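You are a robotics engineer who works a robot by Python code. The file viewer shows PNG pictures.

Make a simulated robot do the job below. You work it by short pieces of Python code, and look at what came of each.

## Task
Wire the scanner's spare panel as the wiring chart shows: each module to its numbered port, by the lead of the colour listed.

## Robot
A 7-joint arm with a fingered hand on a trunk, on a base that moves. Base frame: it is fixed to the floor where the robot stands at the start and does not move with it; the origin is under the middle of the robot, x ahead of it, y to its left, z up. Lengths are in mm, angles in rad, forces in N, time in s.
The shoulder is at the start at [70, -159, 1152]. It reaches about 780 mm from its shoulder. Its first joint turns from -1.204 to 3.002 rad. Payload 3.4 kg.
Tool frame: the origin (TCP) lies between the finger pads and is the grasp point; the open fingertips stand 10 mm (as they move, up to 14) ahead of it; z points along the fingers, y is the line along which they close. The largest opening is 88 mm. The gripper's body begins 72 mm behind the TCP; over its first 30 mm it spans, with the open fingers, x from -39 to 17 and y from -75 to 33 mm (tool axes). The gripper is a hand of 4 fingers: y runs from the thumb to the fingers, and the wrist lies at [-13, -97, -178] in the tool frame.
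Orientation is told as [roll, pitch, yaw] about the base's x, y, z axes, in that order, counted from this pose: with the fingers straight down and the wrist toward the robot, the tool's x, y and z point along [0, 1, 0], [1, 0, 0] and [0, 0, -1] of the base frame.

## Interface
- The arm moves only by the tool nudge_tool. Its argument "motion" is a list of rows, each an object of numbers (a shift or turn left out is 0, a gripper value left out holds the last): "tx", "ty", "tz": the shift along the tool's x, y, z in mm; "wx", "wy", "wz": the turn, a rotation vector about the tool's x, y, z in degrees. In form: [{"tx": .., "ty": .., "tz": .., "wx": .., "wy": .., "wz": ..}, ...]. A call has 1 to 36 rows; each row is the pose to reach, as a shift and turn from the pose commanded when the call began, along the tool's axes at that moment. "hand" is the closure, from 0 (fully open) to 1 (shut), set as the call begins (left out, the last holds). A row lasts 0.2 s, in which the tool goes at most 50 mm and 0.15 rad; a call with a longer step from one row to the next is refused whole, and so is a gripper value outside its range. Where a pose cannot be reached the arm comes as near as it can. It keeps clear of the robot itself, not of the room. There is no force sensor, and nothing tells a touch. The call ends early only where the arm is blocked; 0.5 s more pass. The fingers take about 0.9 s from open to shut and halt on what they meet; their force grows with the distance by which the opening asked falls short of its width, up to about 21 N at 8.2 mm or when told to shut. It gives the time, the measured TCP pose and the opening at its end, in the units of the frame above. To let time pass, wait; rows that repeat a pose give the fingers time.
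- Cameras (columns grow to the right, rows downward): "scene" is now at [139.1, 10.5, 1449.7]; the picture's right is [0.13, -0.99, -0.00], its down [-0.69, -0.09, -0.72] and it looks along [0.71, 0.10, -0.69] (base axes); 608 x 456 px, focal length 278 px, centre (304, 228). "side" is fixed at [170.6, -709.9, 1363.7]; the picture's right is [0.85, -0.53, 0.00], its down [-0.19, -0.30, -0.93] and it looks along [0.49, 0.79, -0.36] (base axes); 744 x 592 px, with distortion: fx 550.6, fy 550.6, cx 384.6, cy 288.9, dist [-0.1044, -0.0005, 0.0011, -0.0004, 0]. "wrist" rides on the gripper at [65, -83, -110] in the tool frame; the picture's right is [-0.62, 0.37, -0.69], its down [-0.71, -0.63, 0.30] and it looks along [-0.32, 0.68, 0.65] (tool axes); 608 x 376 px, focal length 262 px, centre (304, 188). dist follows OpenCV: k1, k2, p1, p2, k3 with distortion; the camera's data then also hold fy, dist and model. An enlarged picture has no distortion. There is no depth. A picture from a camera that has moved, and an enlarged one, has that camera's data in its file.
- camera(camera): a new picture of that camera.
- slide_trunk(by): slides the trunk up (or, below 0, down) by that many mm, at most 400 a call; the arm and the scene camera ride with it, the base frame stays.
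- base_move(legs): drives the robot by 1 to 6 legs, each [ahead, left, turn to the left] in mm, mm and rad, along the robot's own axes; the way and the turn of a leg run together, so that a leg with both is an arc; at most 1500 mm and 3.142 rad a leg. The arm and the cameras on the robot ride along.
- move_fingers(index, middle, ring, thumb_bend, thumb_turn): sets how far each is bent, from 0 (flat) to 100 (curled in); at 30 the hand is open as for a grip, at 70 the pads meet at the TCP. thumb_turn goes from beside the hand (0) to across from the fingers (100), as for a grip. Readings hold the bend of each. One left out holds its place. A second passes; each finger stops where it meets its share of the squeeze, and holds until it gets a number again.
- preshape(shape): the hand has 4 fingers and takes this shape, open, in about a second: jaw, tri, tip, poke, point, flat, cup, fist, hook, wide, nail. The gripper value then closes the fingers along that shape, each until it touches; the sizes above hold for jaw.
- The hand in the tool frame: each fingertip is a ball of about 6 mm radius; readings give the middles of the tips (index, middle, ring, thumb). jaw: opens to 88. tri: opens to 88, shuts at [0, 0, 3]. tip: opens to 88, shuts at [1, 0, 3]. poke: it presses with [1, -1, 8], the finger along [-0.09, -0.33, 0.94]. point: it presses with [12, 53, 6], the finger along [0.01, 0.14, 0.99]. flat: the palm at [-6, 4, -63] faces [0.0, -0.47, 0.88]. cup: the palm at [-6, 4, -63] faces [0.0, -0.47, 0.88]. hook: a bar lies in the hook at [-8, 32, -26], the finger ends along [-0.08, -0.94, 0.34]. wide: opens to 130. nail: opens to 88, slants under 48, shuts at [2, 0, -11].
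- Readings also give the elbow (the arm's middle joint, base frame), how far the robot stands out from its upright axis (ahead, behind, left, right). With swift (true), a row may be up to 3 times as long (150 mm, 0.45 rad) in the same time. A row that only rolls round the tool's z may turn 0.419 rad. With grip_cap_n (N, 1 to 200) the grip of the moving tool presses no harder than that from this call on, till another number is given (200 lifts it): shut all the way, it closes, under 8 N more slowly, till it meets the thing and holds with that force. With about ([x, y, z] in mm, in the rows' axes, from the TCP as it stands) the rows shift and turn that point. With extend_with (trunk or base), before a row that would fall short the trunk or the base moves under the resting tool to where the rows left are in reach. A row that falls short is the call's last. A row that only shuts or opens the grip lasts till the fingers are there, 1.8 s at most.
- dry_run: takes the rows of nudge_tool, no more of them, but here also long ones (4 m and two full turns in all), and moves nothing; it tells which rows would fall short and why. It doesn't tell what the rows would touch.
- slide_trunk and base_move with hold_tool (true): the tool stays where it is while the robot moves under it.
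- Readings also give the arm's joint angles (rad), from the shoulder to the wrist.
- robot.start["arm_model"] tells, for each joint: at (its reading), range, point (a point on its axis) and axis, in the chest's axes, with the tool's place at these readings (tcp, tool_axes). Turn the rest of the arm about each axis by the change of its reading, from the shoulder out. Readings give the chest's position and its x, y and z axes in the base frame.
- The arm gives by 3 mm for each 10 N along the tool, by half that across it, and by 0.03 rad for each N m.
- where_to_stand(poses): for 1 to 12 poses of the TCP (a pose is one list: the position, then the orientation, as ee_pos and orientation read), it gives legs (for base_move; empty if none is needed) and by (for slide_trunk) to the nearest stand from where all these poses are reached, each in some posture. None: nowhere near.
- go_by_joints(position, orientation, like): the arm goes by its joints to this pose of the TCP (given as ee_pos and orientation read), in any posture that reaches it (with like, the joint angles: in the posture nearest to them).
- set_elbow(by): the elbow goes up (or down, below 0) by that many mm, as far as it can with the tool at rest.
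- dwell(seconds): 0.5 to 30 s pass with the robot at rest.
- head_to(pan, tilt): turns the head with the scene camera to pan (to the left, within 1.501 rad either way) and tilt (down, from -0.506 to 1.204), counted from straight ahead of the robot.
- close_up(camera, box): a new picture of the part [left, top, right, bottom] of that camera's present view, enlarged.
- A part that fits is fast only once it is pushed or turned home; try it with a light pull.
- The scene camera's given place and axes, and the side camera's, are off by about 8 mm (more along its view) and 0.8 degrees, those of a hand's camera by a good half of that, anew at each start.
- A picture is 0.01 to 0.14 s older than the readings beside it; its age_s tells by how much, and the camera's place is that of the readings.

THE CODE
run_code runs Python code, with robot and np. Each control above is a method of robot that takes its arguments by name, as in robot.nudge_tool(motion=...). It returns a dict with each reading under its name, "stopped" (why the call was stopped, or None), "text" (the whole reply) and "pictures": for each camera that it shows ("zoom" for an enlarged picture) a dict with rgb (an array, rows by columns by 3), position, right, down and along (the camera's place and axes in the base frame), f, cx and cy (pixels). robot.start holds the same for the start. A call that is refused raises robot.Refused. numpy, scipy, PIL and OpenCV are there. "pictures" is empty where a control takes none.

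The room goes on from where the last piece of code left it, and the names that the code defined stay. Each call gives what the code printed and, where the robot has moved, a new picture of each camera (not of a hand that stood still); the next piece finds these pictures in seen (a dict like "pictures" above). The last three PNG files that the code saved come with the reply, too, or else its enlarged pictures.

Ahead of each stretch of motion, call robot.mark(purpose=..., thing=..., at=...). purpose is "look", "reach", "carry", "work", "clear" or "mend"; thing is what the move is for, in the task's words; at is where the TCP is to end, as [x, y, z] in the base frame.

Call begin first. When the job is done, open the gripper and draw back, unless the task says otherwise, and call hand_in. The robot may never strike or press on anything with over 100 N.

Request:
begin()

```text
The code runs in /workdir/runs/start0.
t: 0.0
ee_pos: [423.6, -350.8, 1255.7]
orientation: [0.002, -0.001, 0.0]
finger_gap: 87.5
shape: jaw
bend: [30.0, 30.0, 30.0, 30.0, 97.0]
fingertips: [[5.1, 48.1, 1.7], [-9.5, 50.0, 3.3], [-23.2, 49.7, -0.5], [0.3, -49.6, 1.0]]
joint angles: [2.96, -0.159, -0.897, 1.644, 0.787, -1.134, -1.04]
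elbow: [138.1, -138.2, 1423.5]
trunk travel left (down, up): [-775.0, 65.0]
robot x, y, heading: [-1.1, -0.7, -0.008]
stands out: [487.0, 225.0, 222.0, 413.0]
chest position: [-0.2, -0.6, 1151.9]
chest axes: [[1.0, 0.0, -0.0002], [0.0, 1.0, 0.0011], [0.0002, -0.0011, 1.0]]
head pan, tilt: [0.136, 0.768]
at 0 s; pictures: scene, wrist, side
```

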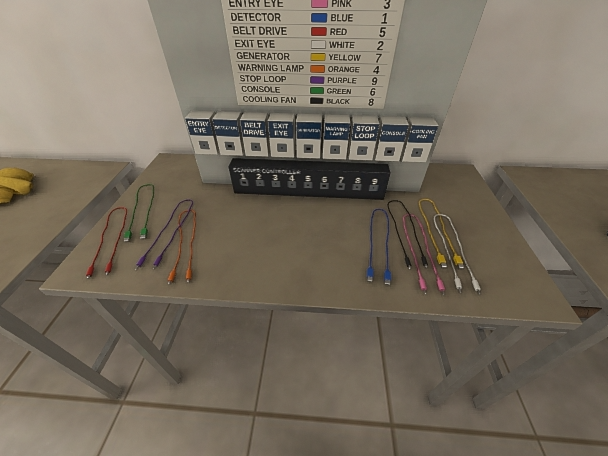

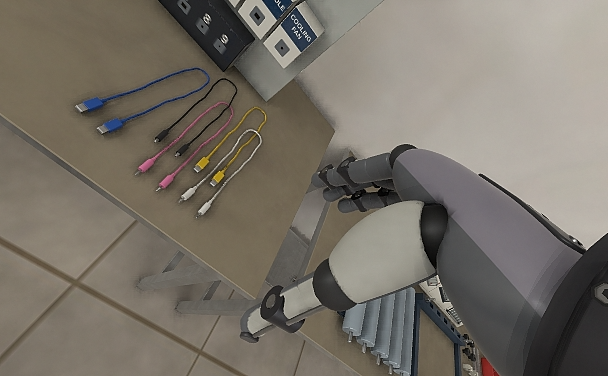

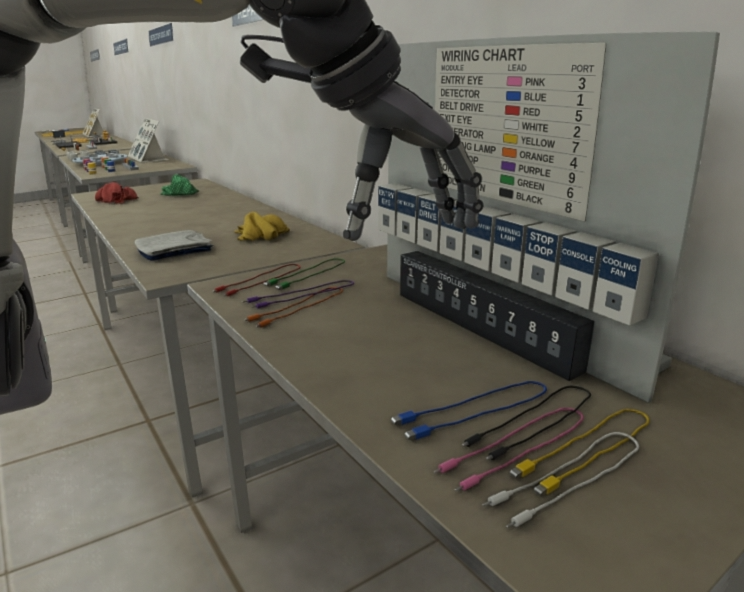

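```python
print(robot.start.keys())
print(robot.start['arm_model'])
for k,v in robot.start['pictures'].items():
    print(k, {a:b for a,b in v.items() if a!='rgb'})
from PIL import Image
def zoom(cam,box,name=None):
    r=robot.close_up(camera=cam,box=box)
    p=r['pictures']['zoom']
    if name: Image.fromarray(p['rgb']).save(name)
    return p
z1=zoom('scene',[180,100,320,205],'z1.png')
z2=zoom('scene',[305,100,445,205],'z2.png')
z3=zoom('side',[420,30,620,230],'z3.png')
print({a:b for a,b in z1.items() if a!='rgb'}, z1['rgb'].shape)
```

```text
dict_keys(['stopped', 'text', 't', 'ee_pos', 'orientation', 'finger_gap', 'shape', 'bend', 'fingertips', 'joint angles', 'elbow', 'trunk travel left (down, up)', 'robot x, y, heading', 'stands out', 'chest position', 'chest axes', 'head pan, tilt', 'pictures', 'arm_model'])
{'at': [2.96008, -0.1583, -0.89797, 1.6441, 0.78784, -1.13377, -1.04091], 'range': [[-1.15192, 2.96706], [-0.40143, 2.56563], [-2.56563, 2.56563], [0.03491, 2.51327], [-2.86234, 2.86234], [-2.00713, 2.00713], [-3.00197, 3.00197]], 'point': [[69.8, -90.9, 0.4], [69.8, -157.5, 0.5], [84.7, -144.2, 81.9], [137.8, -135.2, 272.4], [202.2, -205.4, 294.3], [325.5, -360.8, 282.1], [358.7, -360.9, 238.2]], 'axis': [[0.0, -1.0, 0.0011], [0.9836, -0.0002, -0.1804], [0.1782, 0.1587, 0.9711], [0.7515, 0.6152, -0.2384], [0.6205, -0.7818, -0.0615], [-0.689, -0.5061, -0.5188], [0.6019, -0.0009, -0.7985]], 'slides': [False, False, False, False, False, False, False], 'tcp': [422.5, -348.4, 104.3], 'tool_axes': [[-0.0001, 1.0, -0.0012], [1.0, 0.0001, 0.0001], [0.0001, -0.0012, -1.0]]}
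scene {'position': array([ 139.1,   10.5, 1449.7]), 'right': array([ 0.1349, -0.9909, -0.0011]), 'down': array([-0.6878, -0.0928, -0.7199]), 'along': array([ 0.7132,  0.0979, -0.6941]), 'f': 277.7, 'cx': 304.0, 'cy': 228.0, 'age_s': 0.024}
wrist {'position': array([ 339.7, -287.3, 1365.4]), 'right': array([ 0.3685, -0.6204,  0.6923]), 'down': array([-0.6298, -0.7144, -0.305 ]), 'along': array([ 0.6838, -0.3235, -0.654 ]), 'f': 262.1, 'cx': 304.0, 'cy': 188.0, 'age_s': 0.047}
side {'position': array([ 170.6, -709.9, 1363.7]), 'right': array([ 0.8492, -0.5281,  0.    ]), 'down': array([-0.1883, -0.3027, -0.9343]), 'along': array([ 0.4934,  0.7934, -0.3565]), 'f': 550.6, 'cx': 384.6, 'cy': 288.9, 'fy': 550.6, 'dist': array([-0.1044, -0.0005,  0.0011, -0.0004,  0.    ]), 'model': 'radial', 'age_s': 0.094}
{'position': array([ 139.1,   10.5, 1449.7]), 'right': array([ 0.1349, -0.9909, -0.0011]), 'down': array([-0.6878, -0.0928, -0.7199]), 'along': array([ 0.7132,  0.0979, -0.6941]), 'f': 1205.9, 'cx': 538.5, 'cy': 555.9, 'age_s': 0.024} (456, 608, 3)
at 0 s; pictures: z1.png, z2.png, z3.png
```

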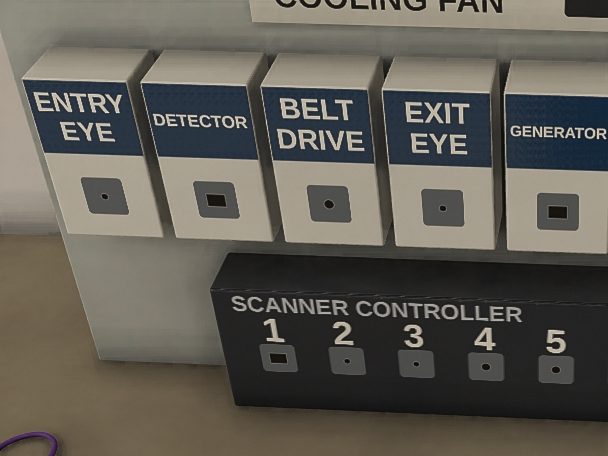

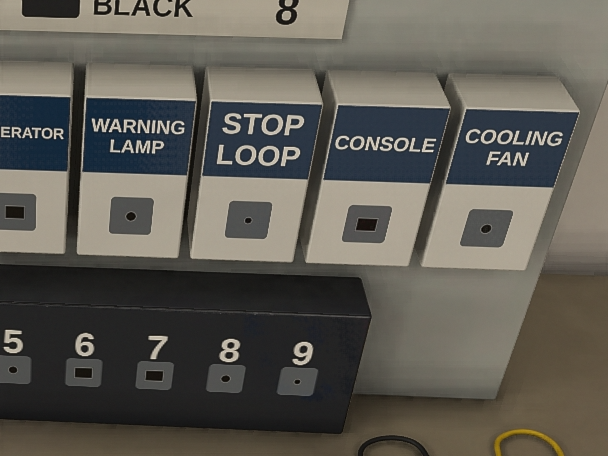

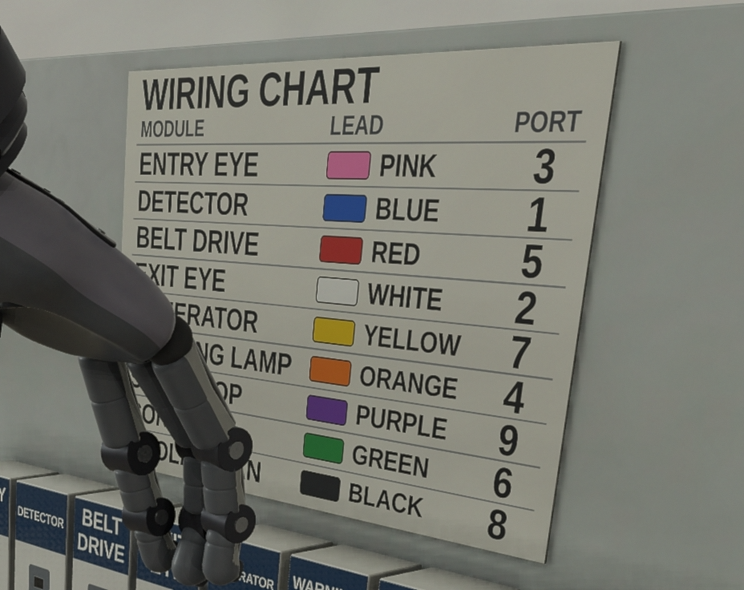

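```python
z4=zoom('scene',[70,175,220,290],'z1.png')
z5=zoom('scene',[350,190,500,302],'z2.png')
z6=zoom('side',[380,370,660,560],'z3.png')
```

```text
at 0 s; pictures: z1.png, z2.png, z3.png
```

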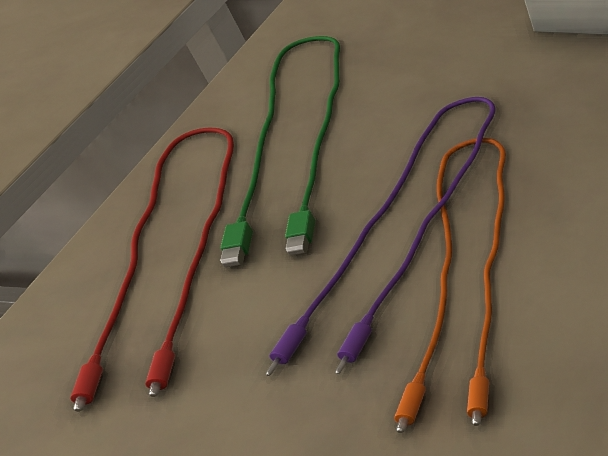

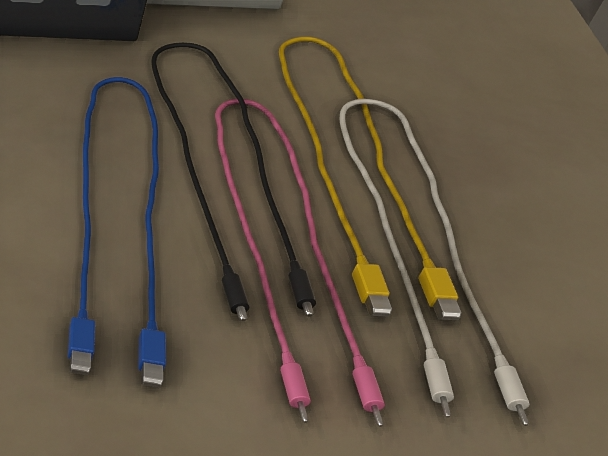

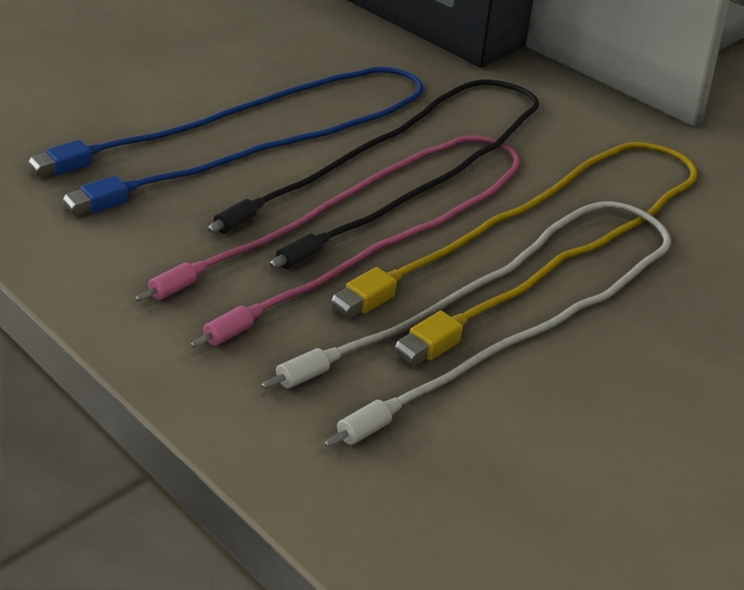

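```python
z7=zoom('wrist',[65,85,245,230],'z1.png')
z8=zoom('side',[205,245,365,345],'z2.png')
z9=zoom('scene',[215,0,415,115],'z3.png')
```

```text
at 0 s; pictures: z1.png, z2.png, z3.png
```

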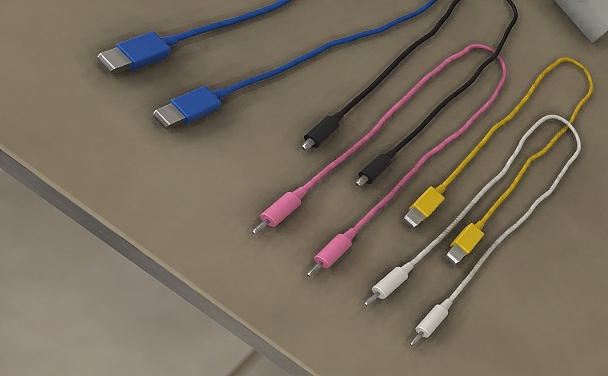

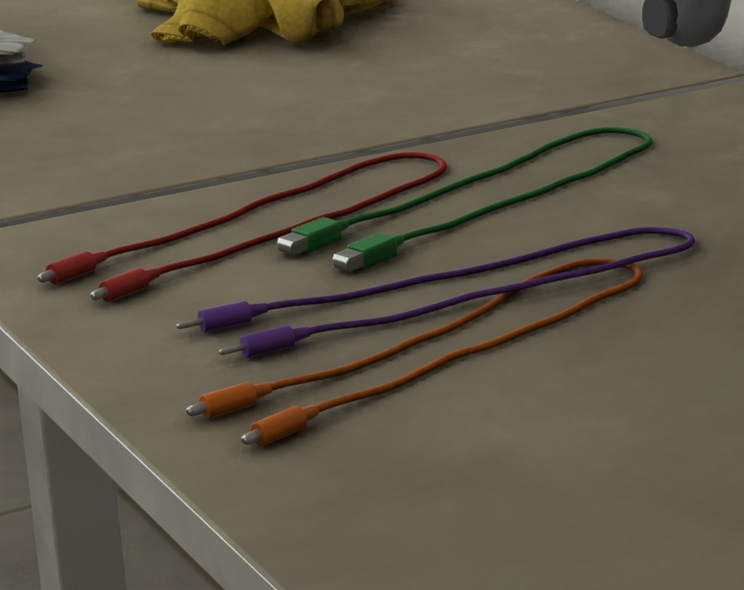

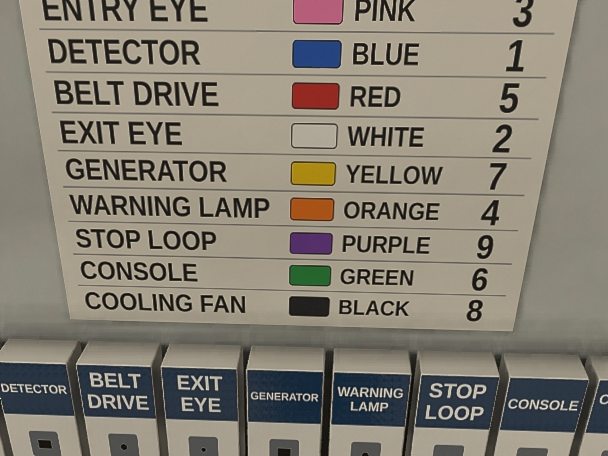

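```python
import cv2, pickle, os
from scipy.spatial.transform import Rotation as Rot
from scipy.optimize import least_squares
np.set_printoptions(precision=3,suppress=True,linewidth=160)
S0=robot.start['pictures']
SIZE={'scene':(608,456),'side':(744,592),'wrist':(608,376)}
def camR(p):
    M=np.array([p['right'],p['down'],p['along']],float).T
    u,s,vt=np.linalg.svd(M); return u@vt
def ray(p,u,v):
    if 'dist' in p and p.get('dist') is not None:
        K=np.array([[p['f'],0,p['cx']],[0,p.get('fy',p['f']),p['cy']],[0,0,1]])
        x,y=cv2.undistortPoints(np.array([[[u,v]]],float),K,np.array(p['dist'],float))[0,0]
    else:
        x,y=(u-p['cx'])/p['f'],(v-p['cy'])/p['f']
    d=camR(p)@np.array([x,y,1.]); return np.array(p['position'],float),d/np.linalg.norm(d)
def proj(p,X):
    X=np.atleast_2d(np.array(X,float)); c=(X-np.array(p['position']))@camR(p)
    x,y=c[:,0]/c[:,2],c[:,1]/c[:,2]
    if p.get('dist') is not None:
        k1,k2,p1,p2,k3=p['dist']; r2=x*x+y*y; s=1+k1*r2+k2*r2**2+k3*r2**3
        x,y=x*s+2*p1*x*y+p2*(r2+2*x*x), y*s+p1*(r2+2*y*y)+2*p2*x*y
    return np.c_[p['cx']+p['f']*x,p['cy']+p.get('fy',p['f'])*y].squeeze()
def tri(rays):
    A=np.zeros((3,3));b=np.zeros(3)
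    for o,d in rays:
        P=np.eye(3)-np.outer(d,d);A+=P;b+=P@o
    X=np.linalg.solve(A,b)
    return X,[np.linalg.norm(np.cross(X-o,d)) for o,d in rays]
def zoomat(cam,u,v,k=6,name=None):
    W,H=SIZE[cam];w,h=W/k,H/k
    l=min(max(u-w/2,0),W-w);t=min(max(v-h/2,0),H-h)
    return zoom(cam,[float(l),float(t),float(l+w),float(t+h)],name)
a=zoomat('side',420,262,6,'z1.png');b=zoomat('side',505,300,6,'z2.png');c=zoomat('side',585,310,6,'z3.png')
for q in (a,b,c):print({k:v for k,v in q.items() if k!='rgb'})
print(tri([ray(S0['scene'],417,153),ray(S0['side'],613,301)]))
print(tri([ray(S0['scene'],204,145),ray(S0['side'],387,220)]))
print(tri([ray(S0['scene'],244,182.5),ray(S0['side'],411,283)]))
print(tri([ray(S0['scene'],373.5,188),ray(S0['side'],553,349)]))
print(tri([ray(S0['scene'],479,294),ray(S0['side'],507,527)]))
print(tri([ray(S0['scene'],89,276),ray(S0['side'],214,291)]))
```

```text
{'position': array([ 170.6, -709.9, 1363.7]), 'right': array([ 0.849, -0.528,  0.   ]), 'down': array([-0.188, -0.303, -0.934]), 'along': array([ 0.493,  0.793, -0.356]), 'f': 3277.9, 'cx': 159.5, 'cy': 456.5, 'age_s': 0.094}
{'position': array([ 170.6, -709.9, 1363.7]), 'right': array([ 0.849, -0.528,  0.   ]), 'down': array([-0.188, -0.303, -0.934]), 'along': array([ 0.493,  0.793, -0.356]), 'f': 3242.4, 'cx': -344.7, 'cy': 229.2, 'age_s': 0.094}
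{'position': array([ 170.6, -709.9, 1363.7]), 'right': array([ 0.849, -0.528,  0.   ]), 'down': array([-0.188, -0.303, -0.934]), 'along': array([ 0.493,  0.793, -0.356]), 'f': 3141.5, 'cx': -795.2, 'cy': 172.0, 'age_s': 0.094}
(array([ 914.599, -217.597, 1037.91 ]), [np.float64(4.625734801374471), np.float64(4.625734801374759)])
(array([ 883.962,  424.131, 1037.931]), [np.float64(1.9347234352017237), np.float64(1.9347234352014977)])
(array([888.086, 319.111, 904.118]), [np.float64(3.4449801074625404), np.float64(3.4449801074621047)])
(array([ 907.904, -113.866,  907.872]), [np.float64(4.188203858889794), np.float64(4.188203858889975)])
(array([ 565.32 , -359.564,  863.93 ]), [np.float64(2.573226966044725), np.float64(2.5732269660448597)])
(array([486.316, 615.105, 866.496]), [np.float64(1.8973102558398527), np.float64(1.8973102558395583)])
at 0 s; pictures: z1.png, z2.png, z3.png
```

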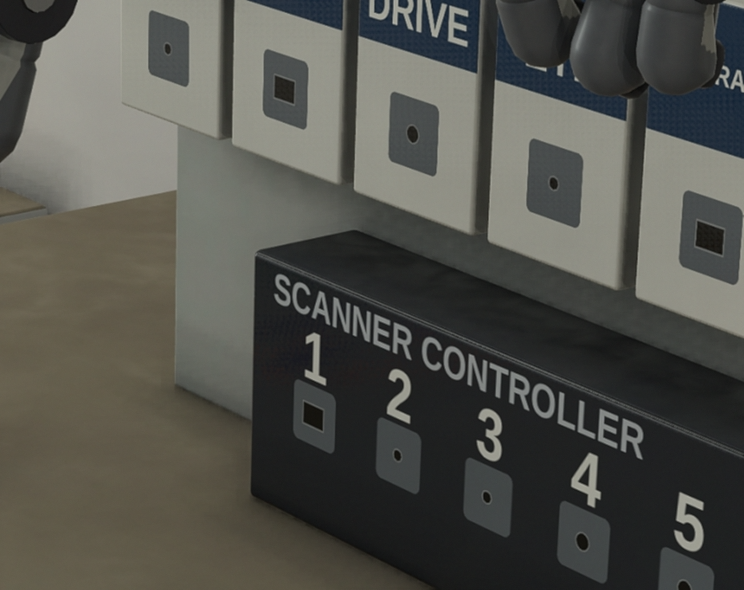

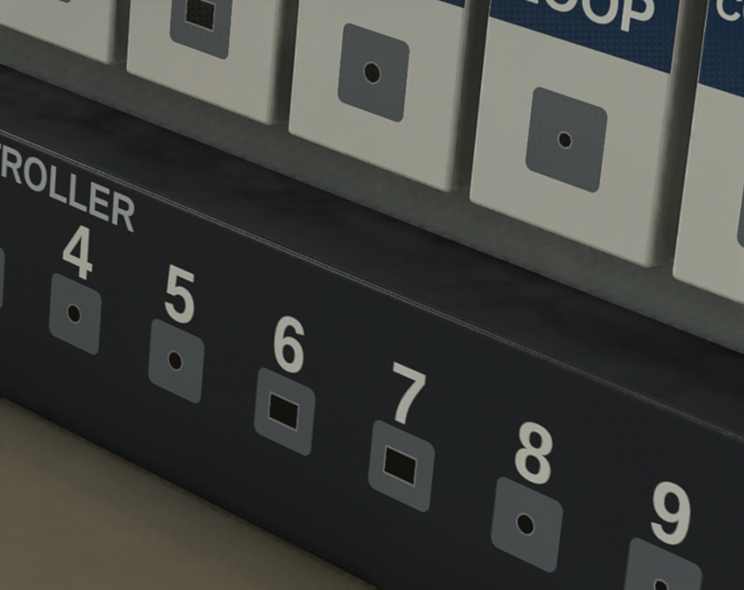

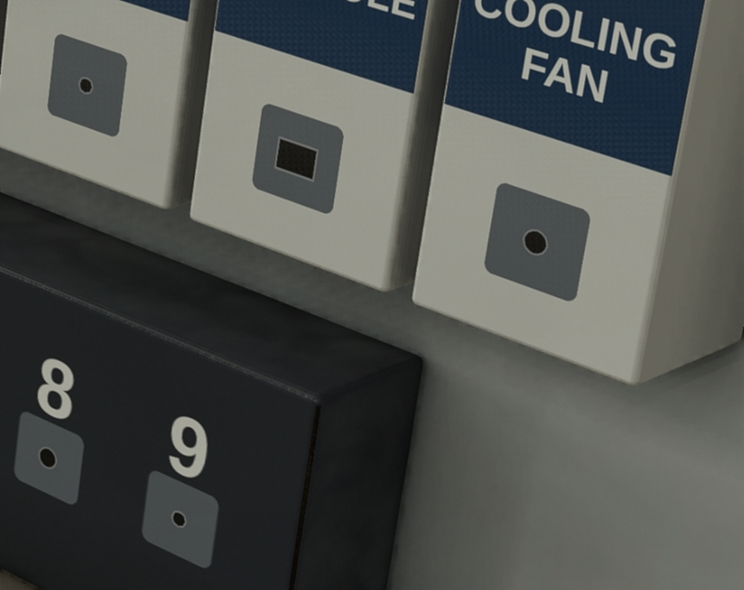

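```python
def find_hole(p,uv,rad=22,dbg=None):
    g=cv2.GaussianBlur(p['rgb'].astype(np.float32).mean(2),(0,0),0.8)
    u,v=int(round(uv[0])),int(round(uv[1]))
    x0,y0=max(u-rad,0),max(v-rad,0)
    sub=g[y0:v+rad+1,x0:u+rad+1]
    med=np.percentile(sub,65); mn=sub.min()
    th=(med+mn)/2
    n,lab,st,ce=cv2.connectedComponentsWithStats((sub<th).astype(np.uint8))
    best=None
    for i in range(1,n):
        x,y,w,h,a=st[i]
        if x==0 or y==0 or x+w>=sub.shape[1] or y+h>=sub.shape[0] or a<6: continue
        d=np.hypot(ce[i][0]+x0-uv[0],ce[i][1]+y0-uv[1])
        if best is None or d<best[0]: best=(d,i)
    if best is None: return None
    i=best[1]; m=cv2.dilate((lab==i).astype(np.uint8),np.ones((3,3)))>0
    inner=np.median(sub[lab==i])
    w=np.clip((med-sub)/(med-inner),0,1)*m
    yy,xx=np.mgrid[:sub.shape[0],:sub.shape[1]]
    return np.array([(w*xx).sum()/w.sum()+x0+0.5,(w*yy).sum()/w.sum()+y0+0.5]),st[i][2:]
def z2full(pz,pf,uv):
    o,d=ray(pz,*uv); return proj(pf,o+d*500)
scM={0:(204,145.3),1:(229.8,146),2:(255.8,147),3:(282,148),4:(308.3,148.8),5:(335.2,149.7),6:(362,150.7),7:(389.4,151.7),8:(417,152.7)}
scP={1:(244,182.5),2:(260,183.2),3:(276,183.8),4:(292,184.5),5:(308,185.2),6:(324.3,185.9),7:(340.7,186.5),8:(357,187.3),9:(373.5,188)}
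OBS=[]
def pzuv(pz,pf,uv):
    o,d=ray(pf,*uv); return proj(pz,o+d*500)
tiles=[]
for pre,D in (('M',scM),('P',scP)):
    for k,uv in D.items():
        pz=zoomat('scene',*uv); q=pzuv(pz,S0['scene'],uv); r=find_hole(pz,q,24)
        print(pre,k,q,r)
        if r: OBS.append(('scene0',pre+str(k),pz,r[0]))
sdM={0:(386.5,220),1:(406,227),2:(427.3,234.6),3:(450.6,243),4:(477,252),5:(505,263),6:(537,274),7:(573,286.5),8:(613,301)}
sdP={1:(410.5,282),2:(424.5,288.6),3:(439,295.5),4:(455,303),5:(472,311),6:(490.3,319.5),7:(510,328.5),8:(530.6,338),9:(553,349)}
for pre,D in (('M',sdM),('P',sdP)):
    for k,uv in D.items():
        pz=zoomat('side',*uv); q=pzuv(pz,S0['side'],uv); r=find_hole(pz,q,30)
        print(pre,k,q,r)
        if r: OBS.append(('side',pre+str(k),pz,r[0]))
a=zoomat('wrist',235,30,4,'z1.png'); b=zoomat('side',400,200,3,'z2.png')
```

```text
M 0 [304.032 228.057] (array([304.747, 227.861]), array([ 8,  6, 40], dtype=int32))
M 1 [304.021 228.054] (array([304.126, 228.979]), array([ 26,  16, 359], dtype=int32))
M 2 [304.008 228.05 ] (array([303.829, 228.345]), array([12, 11, 98], dtype=int32))
M 3 [303.995 228.046] (array([303.892, 227.89 ]), array([ 8,  6, 39], dtype=int32))
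M 4 [303.981 228.042] (array([304.916, 228.587]), array([ 25,  16, 377], dtype=int32))
M 5 [303.965 228.038] (array([303.747, 228.813]), array([ 12,  11, 101], dtype=int32))
M 6 [303.949 228.034] (array([304.965, 228.532]), array([ 8,  7, 46], dtype=int32))
M 7 [303.931 228.03 ] (array([304.223, 228.205]), array([ 28,  16, 396], dtype=int32))
M 8 [303.912 228.025] (array([303.775, 228.   ]), array([ 13,  10, 104], dtype=int32))
P 1 [304.059 227.997] (array([304.588, 228.186]), array([ 23,  13, 259], dtype=int32))
P 2 [303.99  227.994] (array([303.7  , 227.931]), array([ 7,  6, 28], dtype=int32))
P 3 [304.021 227.991] (array([303.183, 228.365]), array([ 7,  5, 28], dtype=int32))
P 4 [304.052 227.988] (array([303.354, 228.078]), array([11,  8, 69], dtype=int32))
P 5 [303.983 227.985] (array([304.08, 227.86]), array([10,  8, 67], dtype=int32))
P 6 [304.012 227.982] (array([303.664, 227.742]), array([ 23,  13, 273], dtype=int32))
P 7 [303.941 227.979] (array([302.984, 228.213]), array([ 24,  13, 274], dtype=int32))
P 8 [303.971 227.976] (array([303.797, 227.579]), array([11,  9, 72], dtype=int32))
P 9 [304.    227.973] (array([303.914, 227.504]), array([ 7,  5, 29], dtype=int32))
M 0 [371.712 296.499] None
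M 1 [370.69  296.813] (array([368.123, 299.243]), array([ 20,  26, 395], dtype=int32))
M 2 [370.071 296.858] (array([368.518, 298.375]), array([ 11,  15, 118], dtype=int32))
M 3 [369.525 297.038] (array([370.139, 298.141]), array([ 8, 10, 59], dtype=int32))
M 4 [368.412 297.11 ] (array([366.813, 298.939]), array([ 27,  32, 611], dtype=int32))
M 5 [367.611 296.775] (array([371.307, 293.959]), array([ 14,  18, 191], dtype=int32))
M 6 [366.96  296.382] (array([371.184, 295.785]), array([10, 12, 99], dtype=int32))
M 7 [365.904 295.706] (array([368.439, 296.784]), array([ 39,  38, 994], dtype=int32))
M 8 [364.503 294.371] (array([366.49 , 294.903]), array([ 19,  20, 312], dtype=int32))
P 1 [371.188 295.362] (array([370.763, 295.919]), array([ 19,  27, 362], dtype=int32))
P 2 [370.614 295.092] (array([370.992, 295.585]), array([ 6,  9, 44], dtype=int32))
P 3 [370.13  294.963] (array([373.524, 296.324]), array([ 7, 10, 49], dtype=int32))
P 4 [369.523 294.378] (array([372.896, 295.321]), array([ 11,  16, 126], dtype=int32))
P 5 [369.141 294.14 ] (array([372.787, 295.271]), array([ 12,  16, 145], dtype=int32))
P 6 [368.222 293.417] (array([371.046, 294.632]), array([ 28,  33, 597], dtype=int32))
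P 7 [367.631 292.959] (array([369.398, 294.766]), array([ 30,  34, 667], dtype=int32))
P 8 [366.595 292.225] (array([369.294, 295.807]), array([ 15,  18, 197], dtype=int32))
P 9 [365.728 291.402] (array([368.217, 291.978]), array([10, 12, 96], dtype=int32))
at 0 s; pictures: z1.png, z2.png
```

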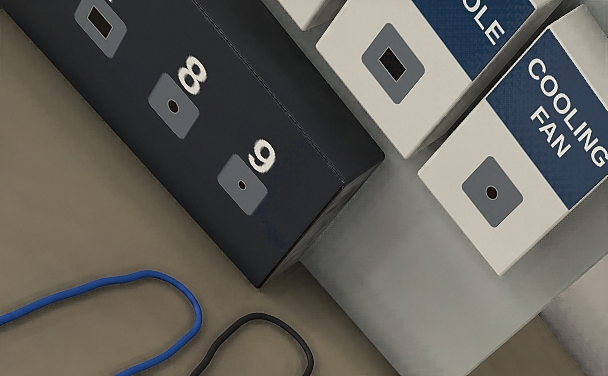

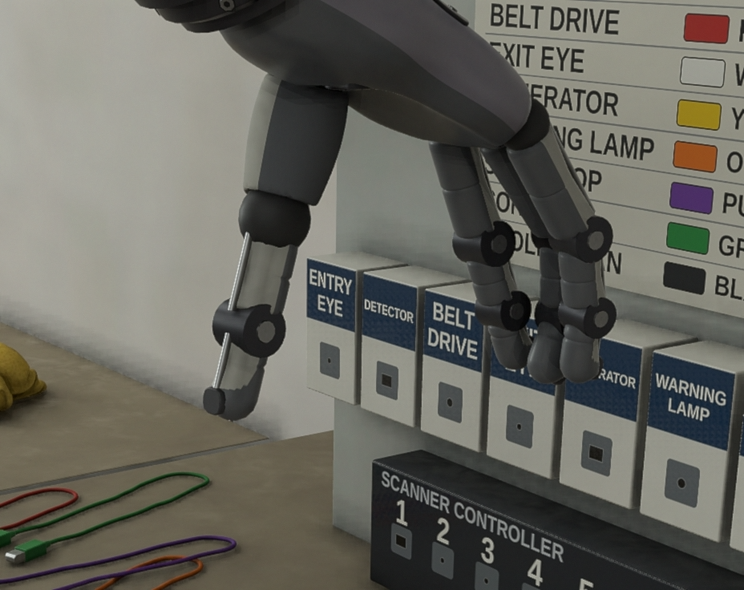

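```python
OBS=[o for o in OBS]
pz=zoomat('side',387,220); q=pzuv(pz,S0['side'],(386.5,220)); 
for rad in (12,14,16):
    r=find_hole(pz,q+np.array([-1,1]),rad); print(r)
if r: OBS.append(('side','M0',pz,r[0]))
pa=zoomat('wrist',235,30,4)
for nm,uv in dict(P7=(100,27),P8=(174,106),P9=(241,185),M7=(392,64),M8=(491,193)).items():
    full=z2full(pa,S0['wrist'],uv); pz=zoomat('wrist',*full); q=pzuv(pz,S0['wrist'],full); r=find_hole(pz,q,30 if nm[1]=='7' else 20); print(nm,q,r)
    if r: OBS.append(('wrist0',nm,pz,r[0]))
zs=zoomat('scene',452,272,6,'z1.png'); zd=zoomat('side',490,490,6,'z2.png'); zw=zoomat('wrist',180,187,6,'z3.png')
```

```text
(array([365.471, 299.885]), array([ 5,  9, 36], dtype=int32))
(array([365.471, 299.885]), array([ 5,  9, 36], dtype=int32))
(array([365.47 , 299.884]), array([ 5,  9, 36], dtype=int32))
P7 [303.666  40.453] None
P8 [303.71  158.893] (array([302.521, 159.675]), array([ 14,  18, 174], dtype=int32))
P9 [303.959 187.933] (array([305.576, 188.452]), array([ 9, 11, 74], dtype=int32))
M7 [303.979  95.956] (array([304.733,  96.75 ]), array([ 38,  49, 885], dtype=int32))
M8 [303.968 188.026] (array([305.227, 187.695]), array([ 15,  18, 207], dtype=int32))
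at 0 s; pictures: z1.png, z2.png, z3.png
```

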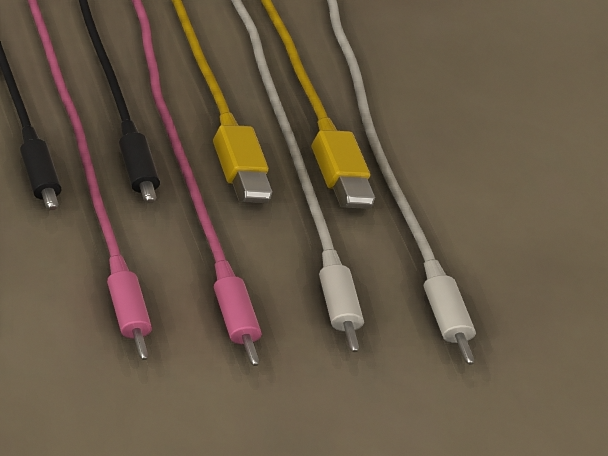

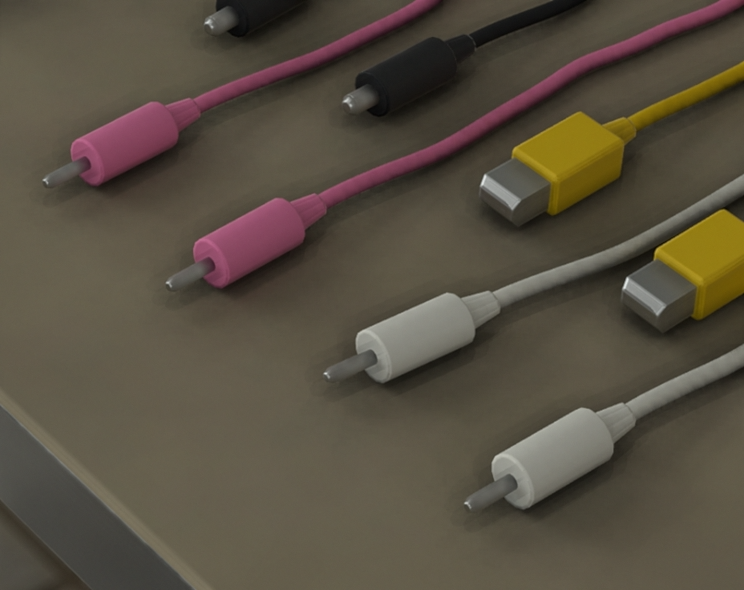

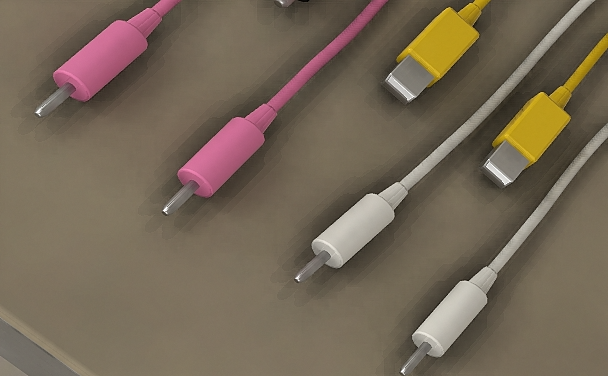

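```python
def add(cam,p,D):
    for k,uv in D.items(): OBS.append((cam,k,p,np.array(uv,float)+0.5))
add('scene0',zs,dict(t_pinkA=(144,357),t_pinkB=(255,363),t_whiteA=(355,349),t_whiteB=(471,361),t_blackA=(53,205),t_blackB=(150,198),r_pinkA=(115,257),r_pinkB=(221,262),r_whiteA=(328,251),r_whiteB=(431,262)))
add('side',zd,dict(t_pinkA=(44,184),t_pinkB=(168,287),t_whiteA=(326,377),t_whiteB=(466,506),t_blackB=(346,103),t_blackA=(207,27),r_pinkA=(197,106),r_pinkB=(323,203),r_whiteA=(496,300),r_whiteB=(630,412)))
add('wrist0',zw,dict(t_pinkA=(37,113),t_pinkB=(165,212),t_whiteA=(297,279),t_whiteB=(403,373),r_pinkA=(158,13),r_pinkB=(272,109),r_whiteA=(404,186),r_whiteB=(493,270)))
add('scene0',z4,dict(t_purpleA=(268,374),t_purpleB=(338,372),t_redA=(79,408),t_redB=(154,392),t_orangeA=(401,429),t_orangeB=(476,422)))
add('side',z8,dict(t_purpleA=(177,326),t_purpleB=(220,352),t_redA=(39,278),t_redB=(92,296),t_orangeA=(188,410),t_orangeB=(243,440)))
def corr(p,c):
    # c: 3 shift (camera axes), 3 rotvec (camera axes)
    R=camR(p); R2=R@Rot.from_rotvec(c[3:]).as_matrix(); q=dict(p)
    q['position']=np.array(p['position'])+R@c[:3]; q['right'],q['down'],q['along']=R2.T; return q
def panel_pts(x):
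    x0,y0,psi,pm,pp,zm,zp,dx,dy=x
    n=np.array([np.cos(psi),np.sin(psi),0]); l=np.array([-np.sin(psi),np.cos(psi),0]); o=np.array([x0,y0,0])
    D={}
    for i in range(9):
        D['M%d'%i]=o+l*(4-i)*pm+[0,0,zm]
        D['P%d'%(i+1)]=o+n*dx+l*((4-i)*pp+dy)+[0,0,zp]
    return D
free=sorted({o[1] for o in OBS if o[1][0] in 'tr'})
X0=np.array([tri([ray(o[2],*o[3]) for o in OBS if o[1]==k])[0] for k in free])
def unpack(x): return dict(scene0=x[0:6],side=x[6:12],wrist0=x[12:18]),x[18:27],x[27],x[28:].reshape(-1,3)
def res(x):
    C,pp,zt,F=unpack(x); D=panel_pts(pp); D.update(zip(free,F)); r=[]
    for cam,k,p,uv in OBS:
        r+=list((proj(corr(p,C[cam]),D[k])-uv)/(0.4 if k[0] in 'MP' else 1.5))
    for cam,s in (('scene0',1),('side',1),('wrist0',0.55)):
        r+=list(C[cam][:3]/(np.array([4.6,4.6,7])*s))+list(C[cam][3:]/(0.008*s))
    r+=list((F[:,2]-zt)/0.7)
    return np.array(r)
x0=np.r_[np.zeros(18),899,103,0.047,80,54,1038,905,0,0,864,X0.ravel()]
sol=least_squares(res,x0,x_scale='jac'); C,PP,zt,F=unpack(sol.x)
cov=np.linalg.inv(sol.jac.T@sol.jac); sd=np.sqrt(np.diag(cov))
print(sol.cost,len(sol.fun)); print(C); print(PP,sd[18:28],zt)
PT=dict(zip(free,F))
for k in free: print(k,PT[k])
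for k in ('pinkA','pinkB','whiteA','whiteB'): print(k,np.linalg.norm(PT['t_'+k]-PT['r_'+k]))
print(np.abs(sol.fun).max())
SOCK=panel_pts(PP); print(SOCK)
```

```text
14.83926337277257 194
{'scene0': array([ 3.202,  0.151,  8.841,  0.001, -0.001, -0.002]), 'side': array([ 4.765, -2.675, -8.631, -0.003,  0.004, -0.01 ]), 'wrist0': array([-2.269, -0.42 , -3.966, -0.004, -0.   , -0.001])}
[ 907.941   99.829    0.065   80.211   54.145 1035.238  902.918    0.425    0.029] [6.869 4.745 0.003 0.801 0.541 4.606 5.637 0.458 0.117 5.685] 858.1635112061479
r_pinkA [ 610.362 -230.675  858.03 ]
r_pinkB [ 613.494 -275.013  857.93 ]
r_whiteA [ 625.913 -321.756  858.013]
r_whiteB [ 625.959 -363.593  858.233]
t_blackA [ 633.456 -207.062  858.434]
t_blackB [ 643.689 -250.027  858.573]
t_orangeA [502.397 399.363 858.441]
t_orangeB [513.976 354.26  858.167]
t_pinkA [ 559.747 -233.587  857.821]
t_pinkB [ 563.072 -277.951  857.829]
t_purpleA [532.287 507.911 858.154]
t_purpleB [540.048 462.684 858.161]
t_redA [489.523 613.056 858.294]
t_redB [507.194 572.851 858.243]
t_whiteA [ 575.317 -319.608  858.01 ]
t_whiteB [ 575.438 -364.541  858.283]
pinkA 50.69875965011684
pinkB 50.50745191339537
whiteA 50.64141470445225
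whiteB 50.52930729581814
1.2630652722469335
{'M0': array([ 887.175,  420.002, 1035.238]), 'P1': array([894.346, 316.013, 902.918]), 'M1': array([ 892.366,  339.959, 1035.238]), 'P2': array([897.85 , 261.981, 902.918]), 'M2': array([ 897.558,  259.916, 1035.238]), 'P3': array([901.354, 207.949, 902.918]), 'M3': array([ 902.749,  179.872, 1035.238]), 'P4': array([904.859, 153.918, 902.918]), 'M4': array([ 907.941,   99.829, 1035.238]), 'P5': array([908.363,  99.886, 902.918]), 'M5': array([ 913.132,   19.786, 1035.238]), 'P6': array([911.868,  45.854, 902.918]), 'M6': array([ 918.323,  -60.258, 1035.238]), 'P7': array([915.372,  -8.178, 902.918]), 'M7': array([ 923.515, -140.301, 1035.238]), 'P8': array([918.876, -62.21 , 902.918]), 'M8': array([ 928.706, -220.344, 1035.238]), 'P9': array([ 922.381, -116.242,  902.918])}
at 0 s; pictures: none, as the robot has not moved
```

```python
AM=robot.start['arm_model']; Q0=np.array(AM['at']); QR=np.array(AM['range']); JP=np.array(AM['point']); JA=np.array(AM['axis']); JA/=np.linalg.norm(JA,axis=1)[:,None]
TCP0=np.array(AM['tcp']); TR0=np.array(AM['tool_axes']).T
u_,s_,v_=np.linalg.svd(TR0); TR0=u_@v_
def rod(a,t):
    K=np.array([[0,-a[2],a[1]],[a[2],0,-a[0]],[-a[1],a[0],0]]); return np.eye(3)+np.sin(t)*K+(1-np.cos(t))*K@K
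def fk(q,full=False):
    R=np.eye(3);t=np.zeros(3);P=[];A=[]
    for i in range(7):
        p=R@JP[i]+t;a=R@JA[i];P.append(p);A.append(a)
        Ri=rod(a,q[i]-Q0[i]);R=Ri@R;t=Ri@(t-p)+p
    x=R@TCP0+t;Rt=R@TR0
    return (x,Rt,np.array(P),np.array(A)) if full else (x,Rt)
RB=np.array([[0,1,0],[1,0,0],[0,0,-1.]]).T
def ori2R(o): return Rot.from_euler('xyz',o).as_matrix()@RB
def R2ori(R): return Rot.from_matrix(R@RB.T).as_euler('xyz')
def Rz(a): return rod(np.array([0,0,1.]),a)
def ik(x,R,q,it=60,marg=0.05,qpref=None):
    q=q.copy(); lo,hi=QR[:,0]+marg,QR[:,1]-marg
    for k in range(it):
        p,Rt,P,A=fk(q,True)
        e=np.r_[(x-p)/300,Rot.from_matrix(R@Rt.T).as_rotvec()]
        if np.linalg.norm(e)<1e-4 and (qpref is None or k>it//2): break
        J=np.r_[np.cross(A,p-P).T/300,A.T]
        act=np.ones(7,bool)
        for _ in range(3):
            Jm=J*act; Ji=Jm.T@np.linalg.inv(Jm@Jm.T+1e-3*np.eye(6)); dq=Ji@e
            if qpref is not None and k<it//2:
                mid=(QR[:,0]+QR[:,1])/2; h=(QR[:,1]-QR[:,0])/2; g=-((q-mid)/h)**5*0.4
                dq+=(np.eye(7)-Ji@Jm)@(g*act)
            bad=((q+dq<lo)&(q<=lo+1e-6))|((q+dq>hi)&(q>=hi-1e-6))
            if not (bad&act).any(): break
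            act&=~bad
        n=np.abs(dq).max(); 
        if n>0.4:dq*=0.4/n
        q=np.clip(q+dq,lo,hi)
    p,Rt=fk(q); err=np.linalg.norm(np.r_[(x-p)/300,Rot.from_matrix(R@Rt.T).as_rotvec()])
    return q,err
def graspR(d,t,opt='A',roll=0):
    # d: plug tip direction angle; t: tilt of the fingers toward the tip
    dv=np.array([np.cos(d),np.sin(d),0]); up=np.array([0,0,1.])
    z=-np.cos(t)*up+np.sin(t)*dv; x=np.cos(t)*dv+np.sin(t)*up
    if opt=='A': x=-x
    return rod(dv,roll)@np.c_[x,np.cross(z,x),z]
rng=np.random.default_rng(0)
def margin(q): return np.min(np.minimum(q-QR[:,0],QR[:,1]-q))
def best_ik(x,R,n=10):
    out=[]
    for s in range(n):
        q0=Q0 if s==0 else rng.uniform(QR[:,0],QR[:,1])
        q,e=ik(x,R,q0,qpref=1)
        if e<2e-3: out.append(q)
    return sorted(out,key=lambda q:-margin(q))
import time
t0=time.time()
print(fk(Q0,True)[2])
for opt in 'AB':
  for t in (30,):
    for nm,d,xs,z in (('pick',180,(350,450),862),('insP',4,(650,720),903),('insM',4,(650,720),1035)):
      for x in xs:
        row=[]
        for y in (-500,-350,-200,-50,100):
            o=best_ik(np.array([x,y,z-1200.]),graspR(np.radians(d),np.radians(t),opt),6)
            row.append('%.2f'%margin(o[0]) if o else ' -- ')
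        print(opt,t,nm,x,row)
print(time.time()-t0)
```

```text
[[  69.8  -90.9    0.4]
 [  69.8 -157.5    0.5]
 [  84.7 -144.2   81.9]
 [ 137.8 -135.2  272.4]
 [ 202.2 -205.4  294.3]
 [ 325.5 -360.8  282.1]
 [ 358.7 -360.9  238.2]]
A 30 pick 350 ['0.46', '0.77', '0.61', '0.42', '0.05']
A 30 pick 450 ['0.53', '0.74', '0.49', '0.25', ' -- ']
A 30 insP 650 [' -- ', ' -- ', '0.74', '0.91', '0.52']
A 30 insP 720 [' -- ', ' -- ', ' -- ', ' -- ', ' -- ']
A 30 insM 650 [' -- ', ' -- ', '0.97', '0.86', '0.58']
A 30 insM 720 [' -- ', ' -- ', ' -- ', ' -- ', ' -- ']
B 30 pick 350 [' -- ', '0.60', '0.96', '0.84', '0.81']
B 30 pick 450 [' -- ', ' -- ', '0.62', '0.71', '0.55']
B 30 insP 650 ['0.66', '0.69', '0.58', '0.48', ' -- ']
B 30 insP 720 [' -- ', '0.31', '0.51', ' -- ', ' -- ']
B 30 insM 650 ['0.89', '0.18', '0.50', '0.43', ' -- ']
B 30 insM 720 [' -- ', '0.35', '0.30', ' -- ', ' -- ']
17.501755237579346
at 0 s; pictures: none, as the robot has not moved
```

```python
def onz(p,uv,z):
    o,d=ray(p,*uv); return o+d*(z-o[2])/d[2]
sc=corr(S0['scene'],C['scene0']); sdc=corr(S0['side'],C['side'])
ZT=851.5
for uv in ((40,289),(300,306),(582,324),(160,153),(473,165)): print(uv,onz(sc,uv,ZT))
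for uv in ((187,286),(500,570)): print(uv,onz(sdc,uv,ZT))
for uv in ((50,370),(22,260),(25,60),(14,200),(0,412)):
    o,d=ray(sdc,*uv); print(uv,[ (o+d*(y-o[1])/d[1]).round() for y in (-100,0,100,200)])
a=zoom('side',[0,0,372,296],'z1.png'); a=zoom('side',[0,200,372,592],'z2.png'); a=zoomat('scene',100,320,3,'z3.png')
for P in ([900,100,903],):
    R=graspR(0.065,np.radians(30)); print(robot.where_to_stand(poses=[list(P)+list(map(float,R2ori(R)))])['text'])
```

```text
(40, 289) [446.835 717.029 851.5  ]
(300, 306) [488.567  65.197 851.5  ]
(582, 324) [ 530.538 -573.097  851.5  ]
(160, 153) [1129.171  765.176  851.5  ]
(473, 165) [1209.415 -531.011  851.5  ]
(187, 286) [443.47  706.946 851.5  ]
(500, 570) [ 527.315 -405.933  851.5  ]
(50, 370) [array([ 130., -100., 1078.]), array([ 123.,   -0., 1030.]), array([117., 100., 983.]), array([110., 200., 936.])]
(22, 260) [array([ 128., -100., 1204.]), array([ 121.,    0., 1177.]), array([ 114.,  100., 1150.]), array([ 107.,  200., 1124.])]
(25, 60) [array([ 161., -100., 1395.]), array([ 159.,    0., 1399.]), array([ 158.,  100., 1403.]), array([ 156.,  200., 1407.])]
(14, 200) [array([ 131., -100., 1265.]), array([ 125.,    0., 1248.]), array([ 119.,  100., 1231.]), array([ 112.,  200., 1214.])]
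(0, 412) [array([  71., -100., 1041.]), array([ 55.,   0., 988.]), array([ 38., 100., 935.]), array([ 22., 200., 882.])]
legs: [[375.0, 0.0, 0.0]]
by: 0.0
at 0 s; pictures: scene, wrist, side, z1.png, z2.png, z3.png
```

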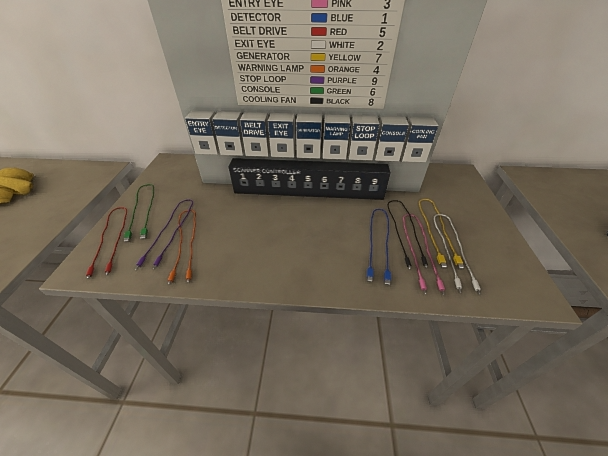

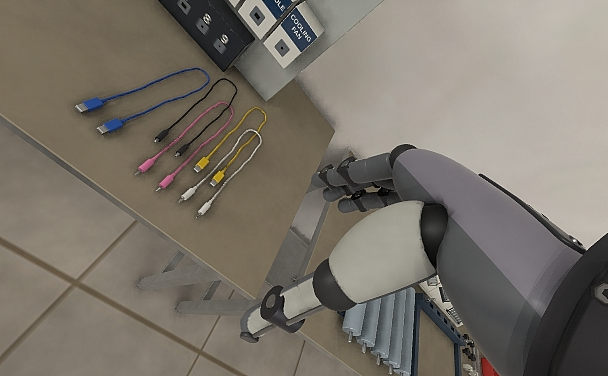

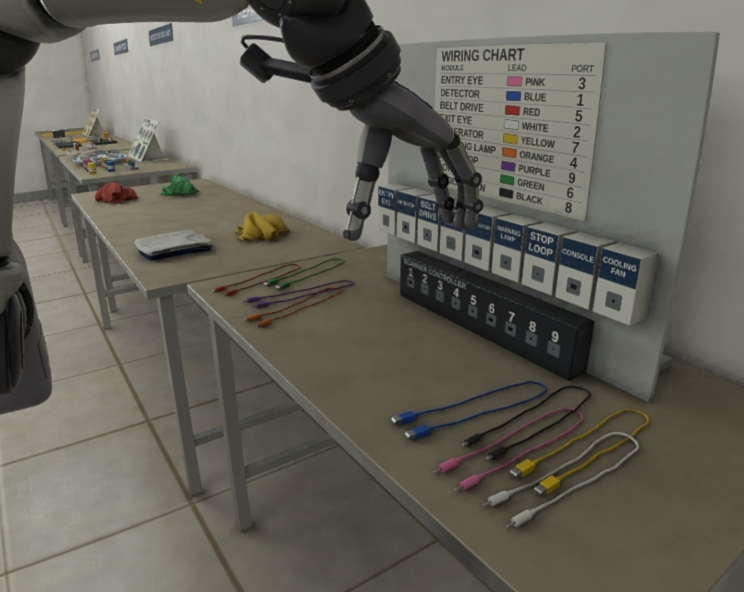

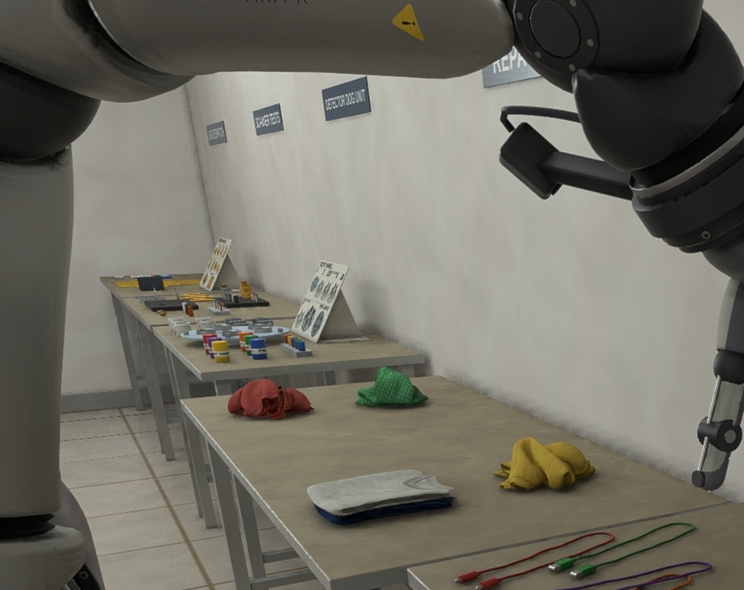

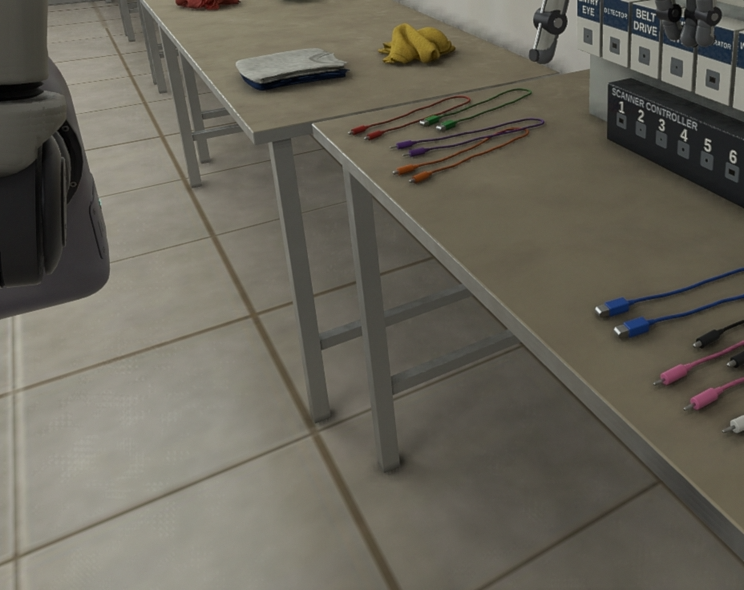

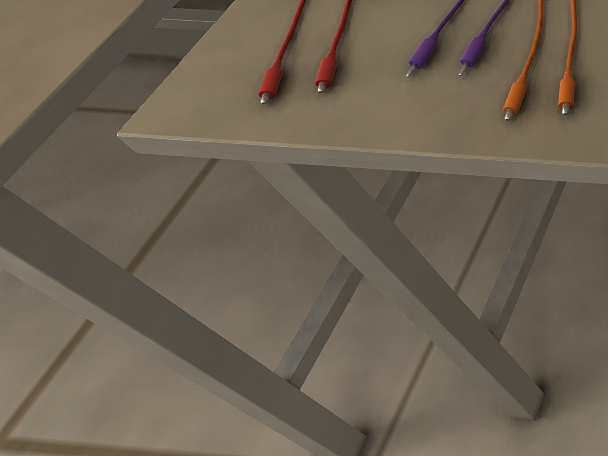

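```python
robot.mark(purpose='reach',thing='blue lead',at=[600,-90,860])
r=robot.preshape(shape='tip'); print(r['text'])
a=zoomat('side',400,170,3,'z1.png')
a=robot.camera(camera='wrist')['pictures']['wrist']
```

```text
t: 0.9
ee_pos: [423.6, -351.2, 1256.0]
orientation: [0.002, -0.001, 0.0]
finger_gap: 88.0
shape: tip
bend: [31.0, 90.0, 93.0, 33.0, 97.0]
fingertips: [[0.1, 48.8, 1.3], [-7.1, -3.1, -35.2], [-20.8, -5.5, -44.0], [0.3, -49.6, 1.0]]
joint angles: [2.96, -0.157, -0.899, 1.641, 0.787, -1.136, -1.04]
elbow: [138.1, -138.2, 1423.5]
trunk travel left (down, up): [-775.0, 65.0]
robot x, y, heading: [-1.1, -0.7, -0.008]
stands out: [480.0, 225.0, 222.0, 413.0]
chest position: [-0.2, -0.6, 1151.9]
chest axes: [[1.0, 0.0, -0.0002], [0.0, 1.0, 0.0011], [0.0002, -0.0011, 1.0]]
head pan, tilt: [0.136, 0.768]
at 1 s; pictures: scene, wrist, side, z1.png
```

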